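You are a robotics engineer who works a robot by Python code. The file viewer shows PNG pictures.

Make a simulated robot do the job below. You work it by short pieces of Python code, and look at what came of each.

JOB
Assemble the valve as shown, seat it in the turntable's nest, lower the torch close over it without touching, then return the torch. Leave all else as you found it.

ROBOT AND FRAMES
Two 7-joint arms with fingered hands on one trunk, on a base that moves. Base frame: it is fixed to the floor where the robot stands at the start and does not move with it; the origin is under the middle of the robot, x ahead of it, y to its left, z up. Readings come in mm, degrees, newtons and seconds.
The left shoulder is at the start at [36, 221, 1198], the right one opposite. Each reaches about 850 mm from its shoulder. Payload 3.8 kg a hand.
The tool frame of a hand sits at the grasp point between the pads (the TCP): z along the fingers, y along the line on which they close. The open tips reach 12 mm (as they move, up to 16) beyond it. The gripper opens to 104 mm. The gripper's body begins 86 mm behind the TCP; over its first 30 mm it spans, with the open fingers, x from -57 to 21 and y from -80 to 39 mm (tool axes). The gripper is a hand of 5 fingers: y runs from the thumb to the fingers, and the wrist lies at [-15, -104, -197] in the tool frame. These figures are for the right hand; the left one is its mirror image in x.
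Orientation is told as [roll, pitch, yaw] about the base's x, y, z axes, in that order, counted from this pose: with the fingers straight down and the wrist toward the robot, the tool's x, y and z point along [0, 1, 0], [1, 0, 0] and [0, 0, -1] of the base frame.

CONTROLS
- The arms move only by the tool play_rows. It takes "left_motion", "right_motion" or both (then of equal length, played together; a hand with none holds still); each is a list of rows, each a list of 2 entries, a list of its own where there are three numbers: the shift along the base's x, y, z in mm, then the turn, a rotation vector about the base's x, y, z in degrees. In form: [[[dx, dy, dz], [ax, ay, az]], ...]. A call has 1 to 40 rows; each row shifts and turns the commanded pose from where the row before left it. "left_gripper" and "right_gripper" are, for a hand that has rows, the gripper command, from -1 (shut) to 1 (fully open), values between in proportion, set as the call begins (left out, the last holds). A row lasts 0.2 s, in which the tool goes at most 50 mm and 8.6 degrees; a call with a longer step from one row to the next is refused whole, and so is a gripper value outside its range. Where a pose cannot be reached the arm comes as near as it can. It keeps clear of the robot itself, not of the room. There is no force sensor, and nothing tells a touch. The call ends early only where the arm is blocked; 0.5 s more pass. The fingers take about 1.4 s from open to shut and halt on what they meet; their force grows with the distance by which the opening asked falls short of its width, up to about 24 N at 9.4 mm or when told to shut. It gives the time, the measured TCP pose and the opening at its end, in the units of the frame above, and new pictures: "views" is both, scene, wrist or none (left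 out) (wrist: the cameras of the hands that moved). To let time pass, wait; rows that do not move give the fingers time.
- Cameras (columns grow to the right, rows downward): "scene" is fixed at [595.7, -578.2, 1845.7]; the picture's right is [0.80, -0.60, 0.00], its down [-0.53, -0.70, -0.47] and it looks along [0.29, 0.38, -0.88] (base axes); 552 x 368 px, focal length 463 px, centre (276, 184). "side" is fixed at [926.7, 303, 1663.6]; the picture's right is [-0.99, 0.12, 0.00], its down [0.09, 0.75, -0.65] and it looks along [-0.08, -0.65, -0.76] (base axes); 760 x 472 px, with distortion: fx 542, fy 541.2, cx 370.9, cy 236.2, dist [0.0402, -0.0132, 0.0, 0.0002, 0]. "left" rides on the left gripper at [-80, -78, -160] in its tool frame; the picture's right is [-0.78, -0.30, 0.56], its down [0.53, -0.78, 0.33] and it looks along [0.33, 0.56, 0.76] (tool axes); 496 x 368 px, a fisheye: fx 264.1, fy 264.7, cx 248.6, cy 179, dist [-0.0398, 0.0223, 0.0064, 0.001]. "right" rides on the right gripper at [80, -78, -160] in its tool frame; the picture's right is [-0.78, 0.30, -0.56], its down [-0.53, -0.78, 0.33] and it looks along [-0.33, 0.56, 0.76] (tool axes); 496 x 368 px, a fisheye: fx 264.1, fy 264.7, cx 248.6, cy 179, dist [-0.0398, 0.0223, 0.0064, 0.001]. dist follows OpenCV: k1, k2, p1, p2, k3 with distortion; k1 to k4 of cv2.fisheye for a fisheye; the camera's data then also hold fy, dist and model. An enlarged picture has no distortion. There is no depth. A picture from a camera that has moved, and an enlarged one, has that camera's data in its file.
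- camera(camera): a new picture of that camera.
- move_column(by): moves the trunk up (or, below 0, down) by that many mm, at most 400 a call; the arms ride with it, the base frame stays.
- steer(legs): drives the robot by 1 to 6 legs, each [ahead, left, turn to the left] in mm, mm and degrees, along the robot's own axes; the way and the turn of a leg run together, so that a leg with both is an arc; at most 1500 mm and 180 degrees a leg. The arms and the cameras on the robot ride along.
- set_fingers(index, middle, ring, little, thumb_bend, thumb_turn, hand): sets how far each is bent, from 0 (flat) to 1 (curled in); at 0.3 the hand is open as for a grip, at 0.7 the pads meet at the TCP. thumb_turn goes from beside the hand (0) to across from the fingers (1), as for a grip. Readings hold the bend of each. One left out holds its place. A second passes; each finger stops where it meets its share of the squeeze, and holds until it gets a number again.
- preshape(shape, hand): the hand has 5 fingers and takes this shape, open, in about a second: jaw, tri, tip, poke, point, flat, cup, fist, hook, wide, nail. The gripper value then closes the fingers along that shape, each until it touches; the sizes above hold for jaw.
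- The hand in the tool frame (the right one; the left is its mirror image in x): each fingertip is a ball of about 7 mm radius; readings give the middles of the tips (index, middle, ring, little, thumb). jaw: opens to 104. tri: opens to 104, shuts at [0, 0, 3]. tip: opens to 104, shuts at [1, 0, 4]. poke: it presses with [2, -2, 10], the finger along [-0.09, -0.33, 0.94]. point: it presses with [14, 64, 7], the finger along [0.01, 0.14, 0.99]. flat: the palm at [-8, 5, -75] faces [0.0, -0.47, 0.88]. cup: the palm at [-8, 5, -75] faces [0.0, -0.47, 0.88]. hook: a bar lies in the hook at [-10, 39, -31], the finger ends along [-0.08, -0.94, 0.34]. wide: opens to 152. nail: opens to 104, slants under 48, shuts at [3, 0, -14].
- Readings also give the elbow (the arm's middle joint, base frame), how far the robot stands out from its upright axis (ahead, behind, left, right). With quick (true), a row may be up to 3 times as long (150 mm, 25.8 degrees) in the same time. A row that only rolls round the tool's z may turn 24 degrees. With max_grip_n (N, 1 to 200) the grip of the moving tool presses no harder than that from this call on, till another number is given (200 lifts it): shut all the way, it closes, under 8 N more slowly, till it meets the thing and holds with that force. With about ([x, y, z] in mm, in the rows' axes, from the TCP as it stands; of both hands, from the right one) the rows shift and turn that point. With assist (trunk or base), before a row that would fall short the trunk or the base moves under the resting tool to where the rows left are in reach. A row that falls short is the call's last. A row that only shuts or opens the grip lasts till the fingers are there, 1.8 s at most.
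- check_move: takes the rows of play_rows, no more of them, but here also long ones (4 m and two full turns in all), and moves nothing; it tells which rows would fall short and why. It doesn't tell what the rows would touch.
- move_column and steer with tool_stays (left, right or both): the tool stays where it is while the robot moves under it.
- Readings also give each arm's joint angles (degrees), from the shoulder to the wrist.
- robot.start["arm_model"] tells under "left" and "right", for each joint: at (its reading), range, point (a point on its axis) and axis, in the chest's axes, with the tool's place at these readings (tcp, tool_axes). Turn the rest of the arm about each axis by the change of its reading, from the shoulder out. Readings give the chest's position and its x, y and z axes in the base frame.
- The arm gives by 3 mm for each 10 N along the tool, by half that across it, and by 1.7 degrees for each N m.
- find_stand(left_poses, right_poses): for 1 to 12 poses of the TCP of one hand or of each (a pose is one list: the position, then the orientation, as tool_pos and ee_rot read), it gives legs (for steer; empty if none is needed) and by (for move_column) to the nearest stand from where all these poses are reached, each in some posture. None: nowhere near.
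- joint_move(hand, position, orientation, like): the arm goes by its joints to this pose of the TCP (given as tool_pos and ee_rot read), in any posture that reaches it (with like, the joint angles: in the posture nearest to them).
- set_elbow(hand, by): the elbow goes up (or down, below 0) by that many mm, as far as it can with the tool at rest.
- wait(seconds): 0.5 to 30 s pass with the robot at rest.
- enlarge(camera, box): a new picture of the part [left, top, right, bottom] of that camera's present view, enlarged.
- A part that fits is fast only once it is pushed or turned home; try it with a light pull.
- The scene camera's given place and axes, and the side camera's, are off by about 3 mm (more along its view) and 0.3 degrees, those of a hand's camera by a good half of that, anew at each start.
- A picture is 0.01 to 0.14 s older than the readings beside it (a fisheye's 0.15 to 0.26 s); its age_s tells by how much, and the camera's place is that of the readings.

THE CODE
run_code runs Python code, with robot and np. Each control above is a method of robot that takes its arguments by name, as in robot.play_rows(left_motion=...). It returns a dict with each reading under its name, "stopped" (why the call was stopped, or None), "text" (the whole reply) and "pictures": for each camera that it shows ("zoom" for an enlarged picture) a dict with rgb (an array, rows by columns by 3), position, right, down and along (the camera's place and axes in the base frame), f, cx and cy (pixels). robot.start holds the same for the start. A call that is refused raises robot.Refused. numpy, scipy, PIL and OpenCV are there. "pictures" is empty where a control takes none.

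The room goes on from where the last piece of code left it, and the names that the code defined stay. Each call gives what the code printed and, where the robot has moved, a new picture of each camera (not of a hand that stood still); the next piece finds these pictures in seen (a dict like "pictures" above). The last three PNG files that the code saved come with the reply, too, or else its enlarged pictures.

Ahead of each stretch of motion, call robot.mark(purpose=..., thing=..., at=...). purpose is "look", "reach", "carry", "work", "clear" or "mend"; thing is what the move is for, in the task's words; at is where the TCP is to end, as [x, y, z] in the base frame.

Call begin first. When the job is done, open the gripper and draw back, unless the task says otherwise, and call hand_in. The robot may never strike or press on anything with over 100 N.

Request:
begin()

```text
The code runs in /workdir/runs/start0.
clock: 0.0
left_tool_pos: [525.0, 23.1, 947.1]
left_ee_rot: [0.0, -0.1, -0.1]
left_finger_gap: 103.7
left_shape: jaw
left_bend: [0.3, 0.3, 0.3, 0.3, 0.3, 0.97]
left_fingertips: [[-5.7, 58.3, 2.8], [10.6, 58.1, 4.5], [27.9, 59.9, -0.2], [42.8, 56.9, -19.7], [0.5, -59.1, 2.0]]
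left_joint angles: [40.0, 6.2, -36.4, 103.8, 3.8, -98.3, 37.3]
left_elbow: [223.6, 233.8, 973.1]
right_tool_pos: [407.0, -434.7, 974.9]
right_ee_rot: [0.0, 0.0, -0.1]
right_finger_gap: 103.7
right_shape: jaw
right_bend: [0.3, 0.3, 0.3, 0.3, 0.3, 0.97]
right_fingertips: [[5.7, 57.9, 3.2], [-11.1, 59.0, 3.8], [-28.1, 59.1, 0.2], [-43.2, 57.0, -18.8], [-0.2, -59.3, 1.9]]
right_joint angles: [-4.0, 146.4, -34.0, 122.2, 57.3, 5.8, 76.6]
right_elbow: [97.4, -395.1, 1421.5]
trunk travel left (down, up): [-273.0, 184.0]
robot x, y, heading: [2.2, -1.2, -0.4]
stands out: [602.0, 368.0, 340.0, 498.0]
chest position: [-5.1, 0.3, 1200.8]
chest axes: [[0.9959, 0.0, -0.0901], [0.0, 1.0, 0.0001], [0.0901, -0.0001, 0.9959]]
at 0 s; pictures: scene, right, left, side
```

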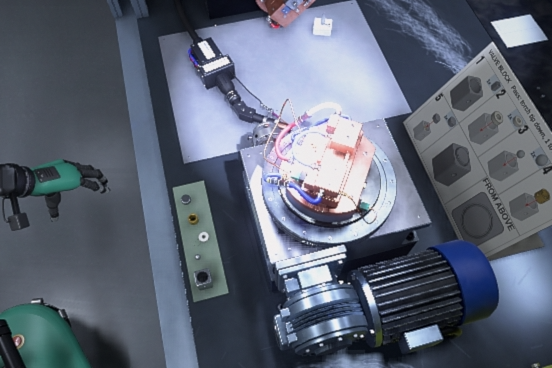

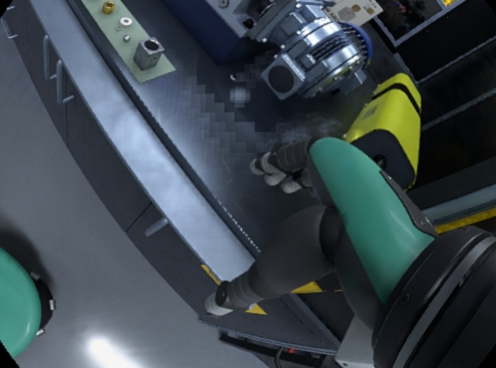

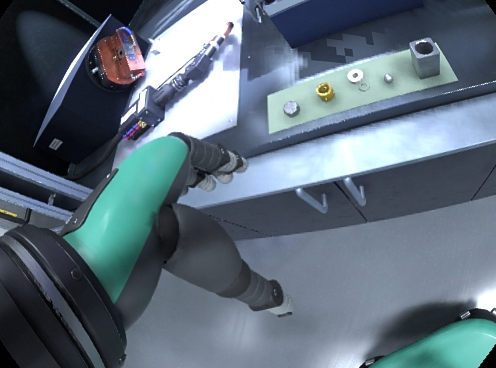

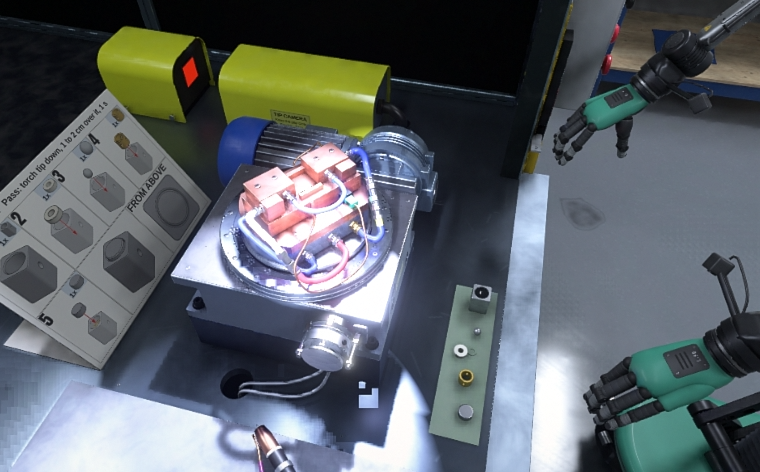

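```python
from PIL import Image
import cv2
print(robot.start.keys())
for k,v in robot.start['pictures'].items():
    print(k,{a:b for a,b in v.items() if a!='rgb'})
def save(p,name,scale=1):
    im=Image.fromarray(p['rgb'] if isinstance(p,dict) else p)
    if scale!=1: im=im.resize((int(im.width*scale),int(im.height*scale)),Image.LANCZOS)
    im.save(name)
z1=robot.enlarge(camera='side',box=[0,80,220,380])['pictures']['zoom']
z2=robot.enlarge(camera='scene',box=[395,35,552,270])['pictures']['zoom']
z3=robot.enlarge(camera='side',box=[400,270,540,450])['pictures']['zoom']
print(z1['rgb'].shape,z2['rgb'].shape,z3['rgb'].shape,{a:b for a,b in z1.items() if a!='rgb'})
save(z1,'a.png',2);save(z2,'b.png',2);save(z3,'c.png',2)
```

```text
dict_keys(['stopped', 'text', 'clock', 'left_tool_pos', 'left_ee_rot', 'left_finger_gap', 'left_shape', 'left_bend', 'left_fingertips', 'left_joint angles', 'left_elbow', 'right_tool_pos', 'right_ee_rot', 'right_finger_gap', 'right_shape', 'right_bend', 'right_fingertips', 'right_joint angles', 'right_elbow', 'trunk travel left (down, up)', 'robot x, y, heading', 'stands out', 'chest position', 'chest axes', 'pictures', 'arm_model'])
scene {'position': array([ 595.7, -578.2, 1845.7]), 'right': array([ 0.7965, -0.6046,  0.    ]), 'down': array([-0.5327, -0.7018, -0.4729]), 'along': array([ 0.2859,  0.3767, -0.8811]), 'f': 462.6, 'cx': 276.0, 'cy': 184.0, 'age_s': 0.02}
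right {'position': array([ 329.2, -355.2, 1136.4]), 'right': array([ 0.2971, -0.7759,  0.5565]), 'down': array([-0.7761, -0.5357, -0.3325]), 'along': array([ 0.5561, -0.3331, -0.7614]), 'f': 264.1, 'cx': 248.6, 'cy': 179.0, 'fy': 264.7, 'dist': array([-0.0398,  0.0223,  0.0064,  0.001 ]), 'model': 'fisheye', 'age_s': 0.237}
left {'position': array([ 448.9,  -56.5, 1107.5]), 'right': array([-0.2968, -0.7754, -0.5574]), 'down': array([-0.7764,  0.5358, -0.332 ]), 'along': array([ 0.5561,  0.3342, -0.761 ]), 'f': 264.1, 'cx': 248.6, 'cy': 179.0, 'fy': 264.7, 'dist': array([-0.0398,  0.0223,  0.0064,  0.001 ]), 'model': 'fisheye', 'age_s': 0.227}
side {'position': array([ 926.7,  303. , 1663.6]), 'right': array([-0.9923,  0.1238,  0.    ]), 'down': array([ 0.0936,  0.7501, -0.6546]), 'along': array([-0.081 , -0.6496, -0.756 ]), 'f': 542.0, 'cx': 370.9, 'cy': 236.2, 'fy': 541.2, 'dist': array([ 0.0402, -0.0132,  0.    ,  0.0002,  0.    ]), 'model': 'radial', 'age_s': 0.052}
(473, 760, 3) (368, 552, 3) (473, 760, 3) {'position': array([ 926.7,  303. , 1663.6]), 'right': array([-0.9923,  0.1238,  0.    ]), 'down': array([ 0.0936,  0.7501, -0.6546]), 'along': array([-0.081 , -0.6496, -0.756 ]), 'f': 857.3, 'cx': 607.9, 'cy': 245.9, 'age_s': 0.052}
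at 0 s; pictures: a.png, b.png, c.png
```

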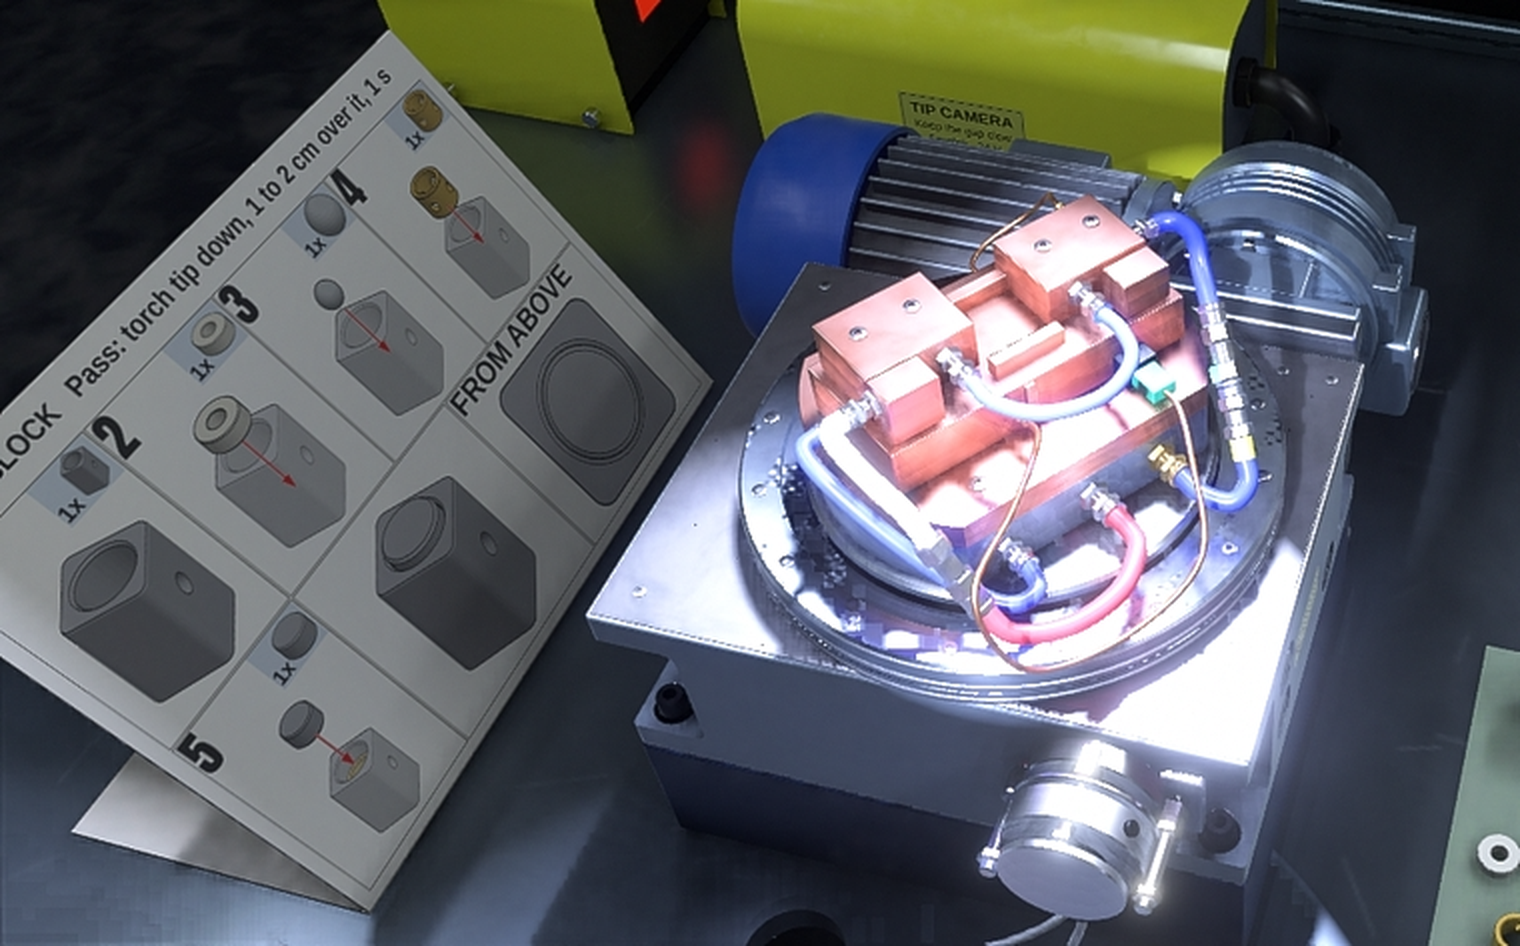

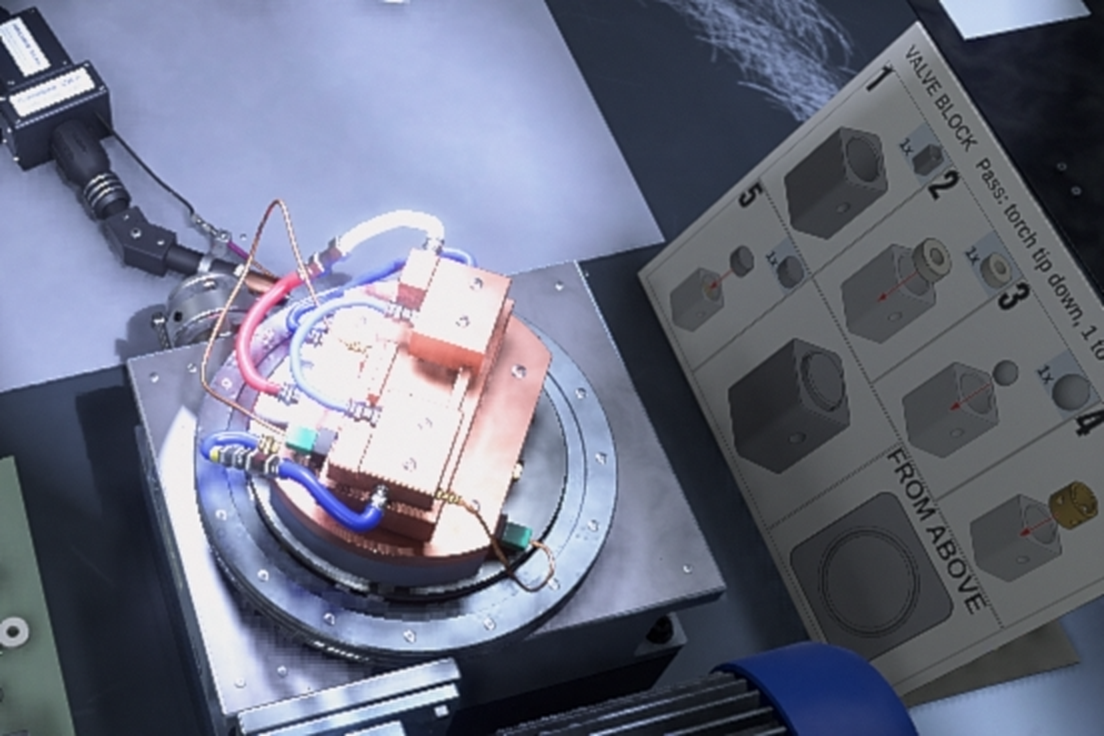

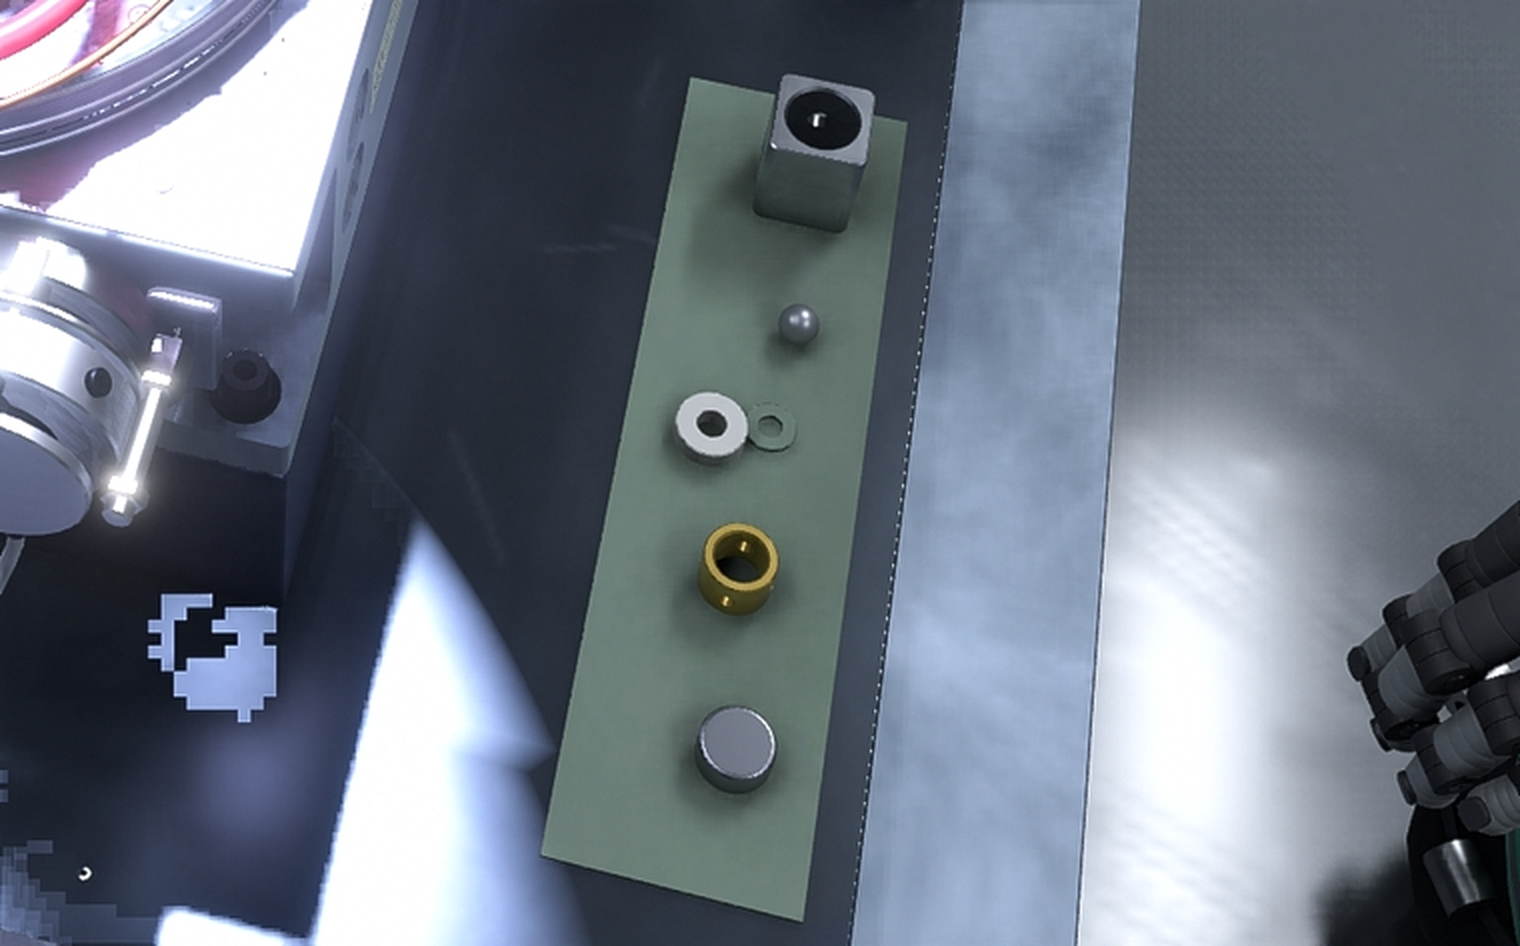

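```python
def zoom(cam,box,name=None,scale=2):
    z=robot.enlarge(camera=cam,box=box)['pictures']['zoom']
    if name: save(z,name,scale)
    return z
za=zoom('side',[60,85,190,195],'a.png')
zb=zoom('side',[0,160,130,270],'b.png')
zc=zoom('side',[30,220,190,350],'c.png')
```

```text
at 0 s; pictures: a.png, b.png, c.png
```

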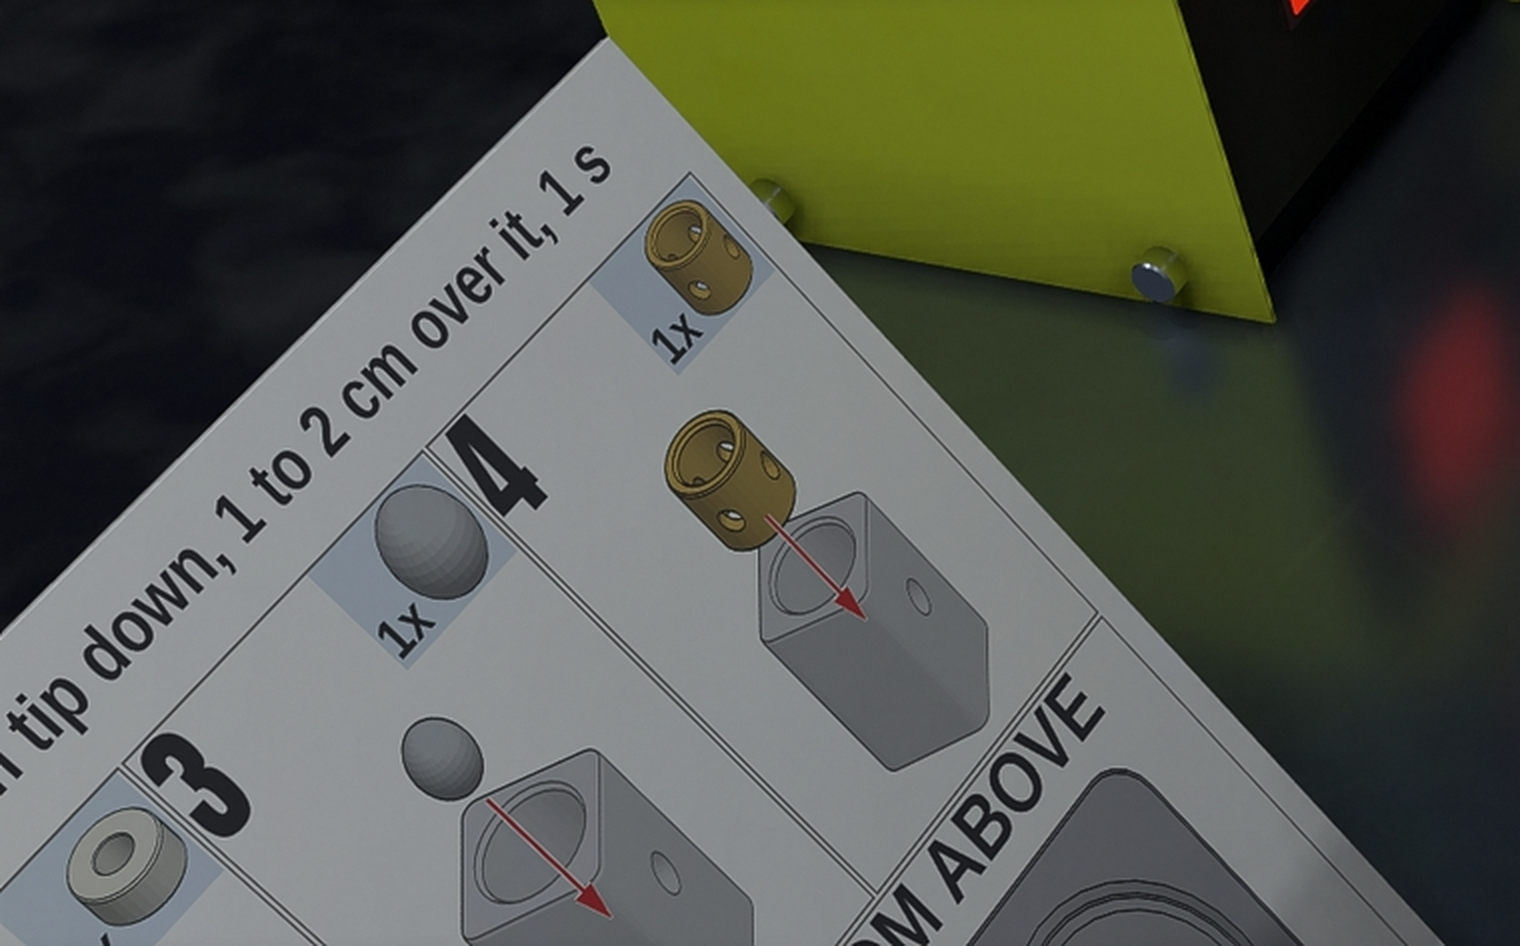

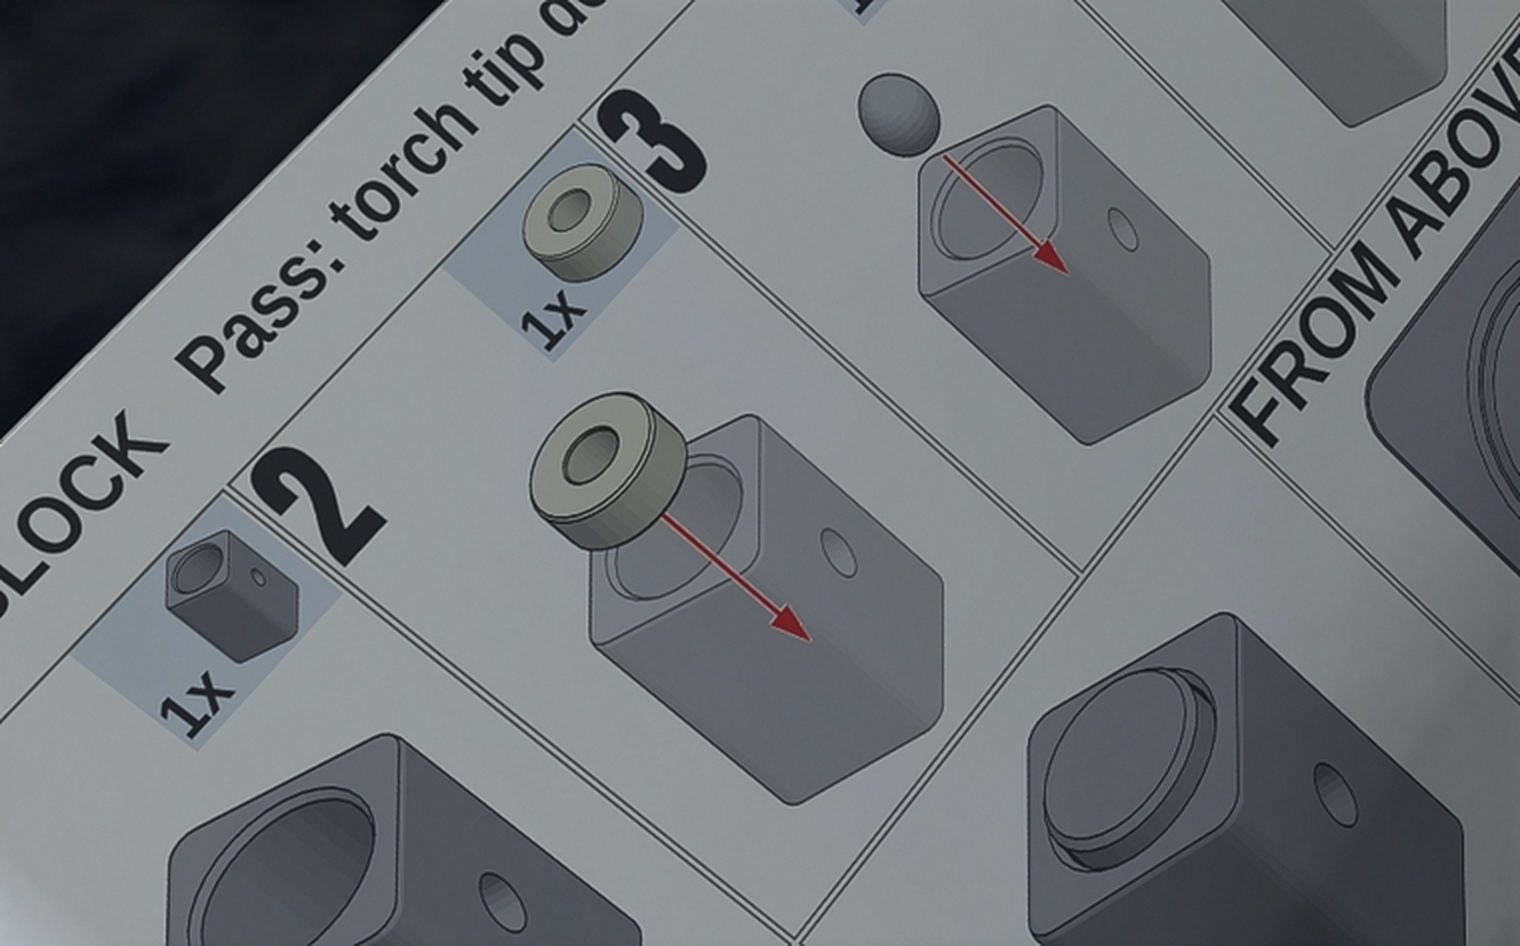

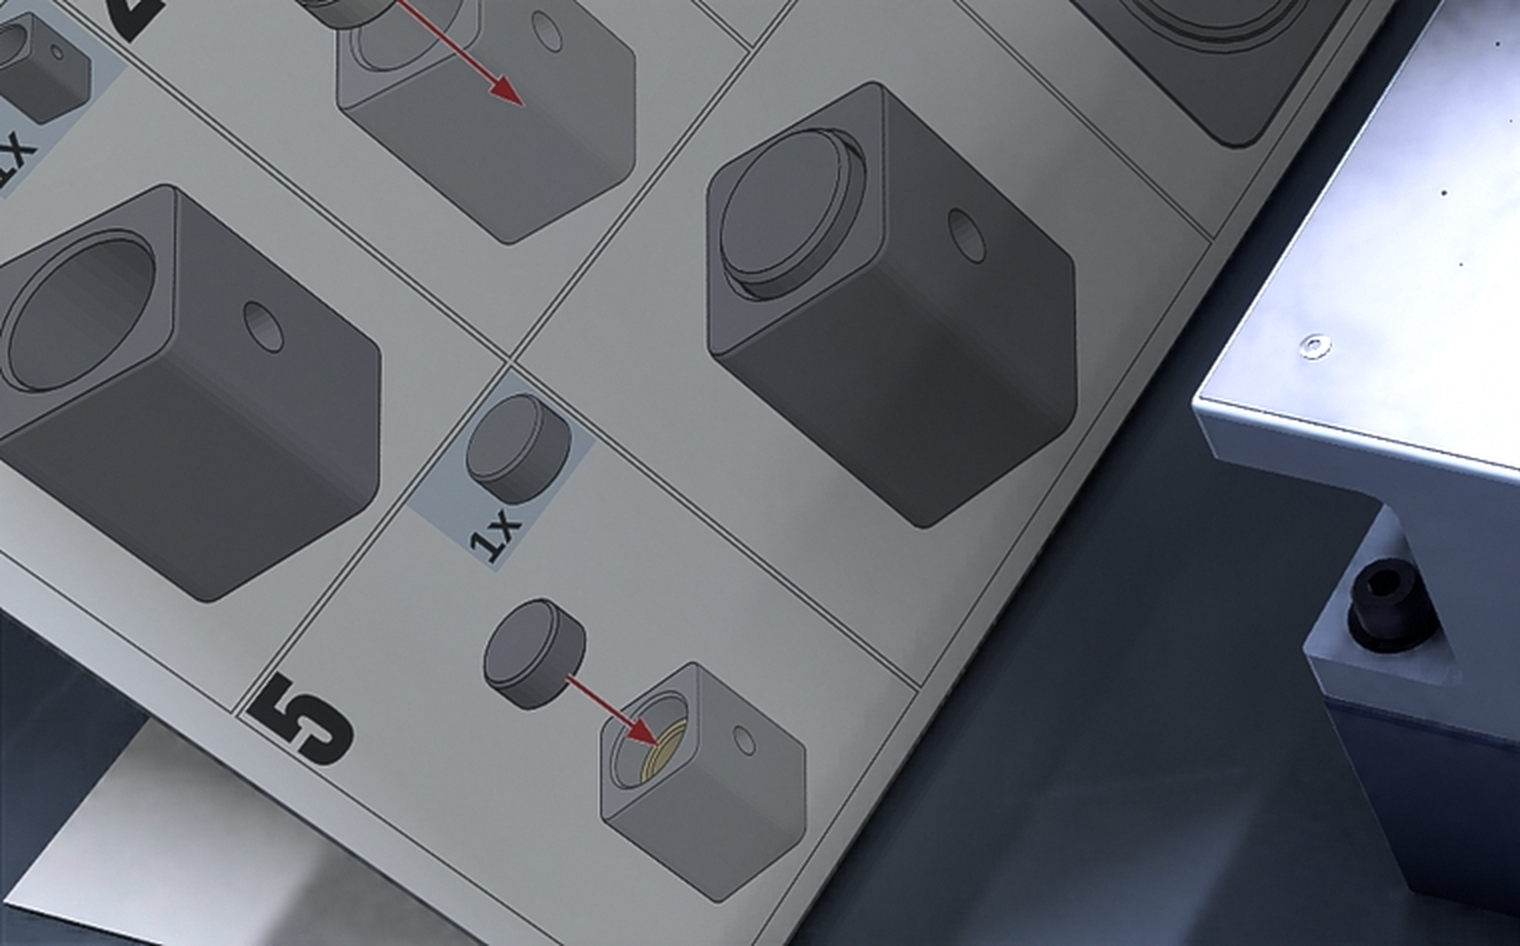

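```python
zn1=zoom('side',[230,135,380,245],'a.png')
zn2=zoom('scene',[285,110,390,215],'b.png',2.5)
zt1=zoom('scene',[160,0,330,150],'c.png',2.5)
```

```text
at 0 s; pictures: a.png, b.png, c.png
```

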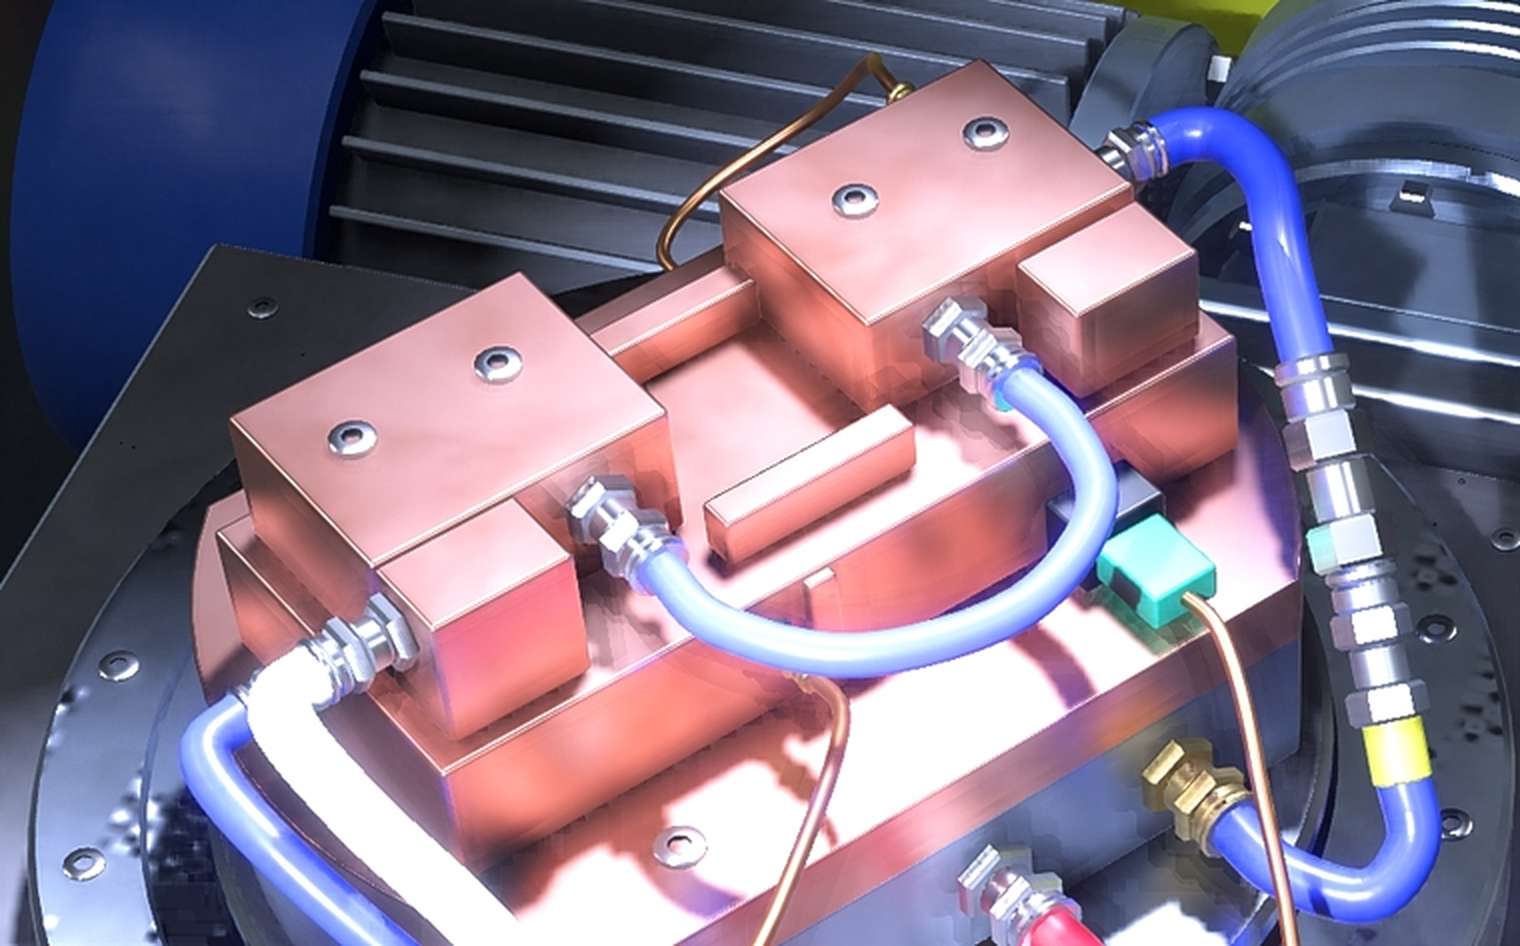

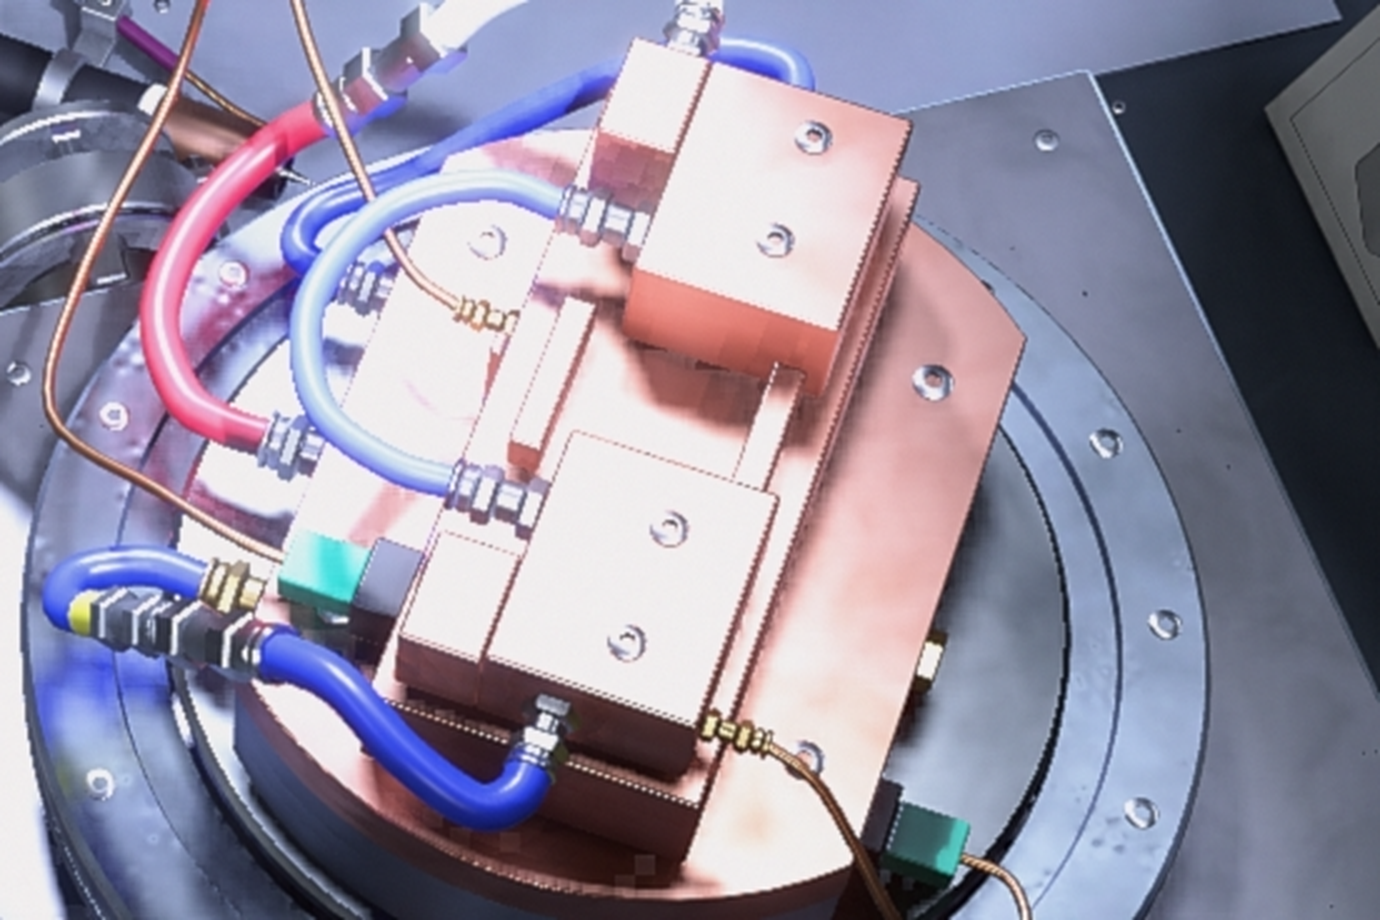

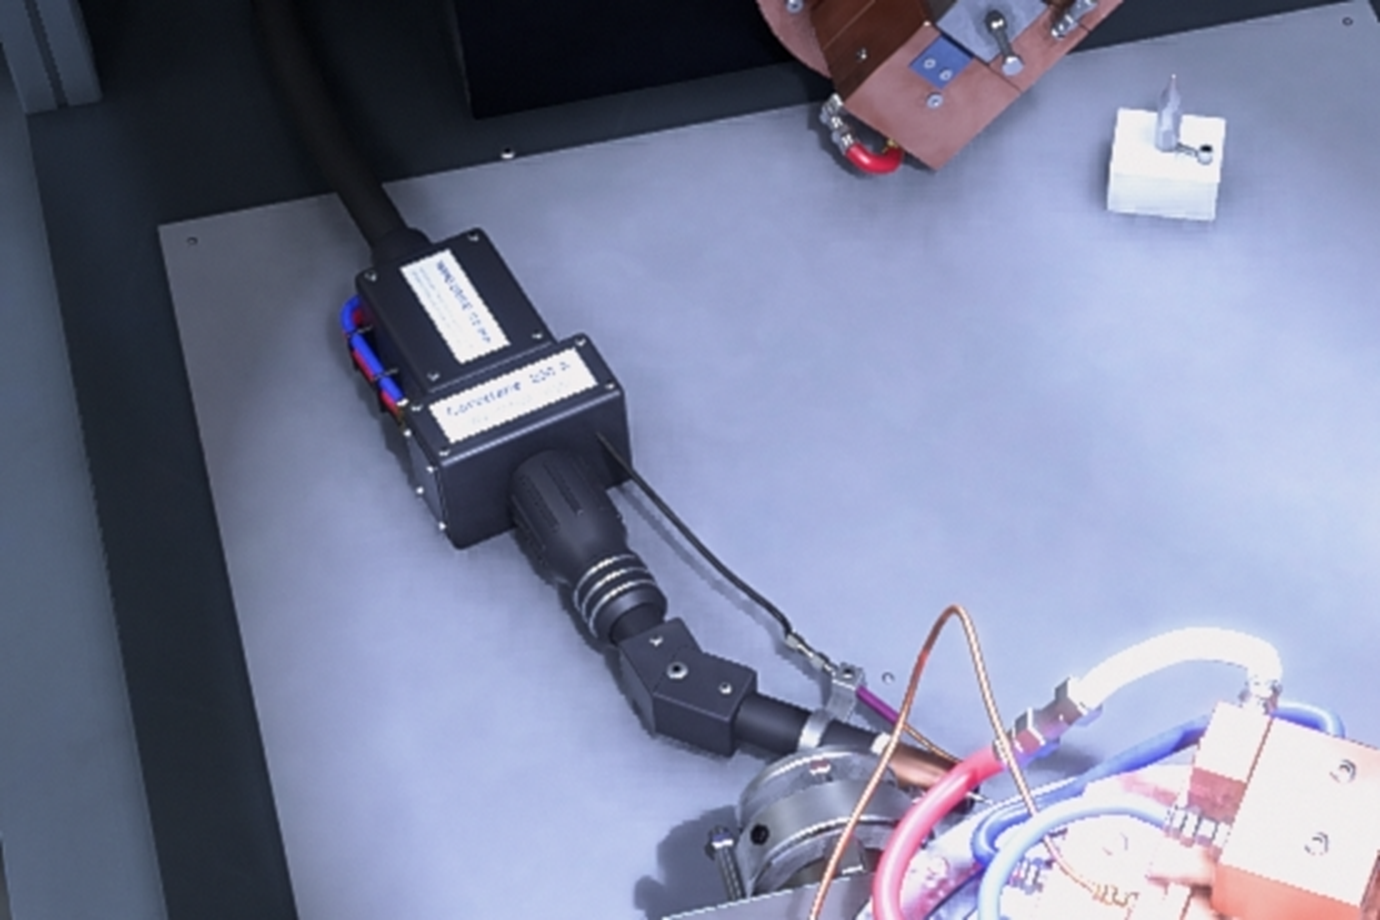

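```python
zl1=zoom('left',[60,0,270,170],'a.png',3)
zl2=zoom('left',[260,20,470,150],'b.png',3)
zt2=zoom('side',[210,400,330,472],'c.png',2)
for z in (zl1,zl2,zt2): print(z['rgb'].shape,{a:b for a,b in z.items() if a!='rgb'})
```

```text
(496, 496, 3) {'position': array([ 448.9,  -56.5, 1107.5]), 'right': array([-0.2968, -0.7754, -0.5574]), 'down': array([-0.7764,  0.5358, -0.332 ]), 'along': array([ 0.5561,  0.3342, -0.761 ]), 'f': 408.7, 'cx': 455.6, 'cy': 470.6, 'age_s': 0.227}
(496, 496, 3) {'position': array([ 448.9,  -56.5, 1107.5]), 'right': array([-0.2968, -0.7754, -0.5574]), 'down': array([-0.7764,  0.5358, -0.332 ]), 'along': array([ 0.5561,  0.3342, -0.761 ]), 'f': 370.4, 'cx': -16.2, 'cy': 451.6, 'age_s': 0.227}
(473, 760, 3) {'position': array([ 926.7,  303. , 1663.6]), 'right': array([-0.9923,  0.1238,  0.    ]), 'down': array([ 0.0936,  0.7501, -0.6546]), 'along': array([-0.081 , -0.6496, -0.756 ]), 'f': 3453.7, 'cx': 1018.7, 'cy': -1029.9, 'age_s': 0.052}
at 0 s; pictures: a.png, b.png, c.png
```

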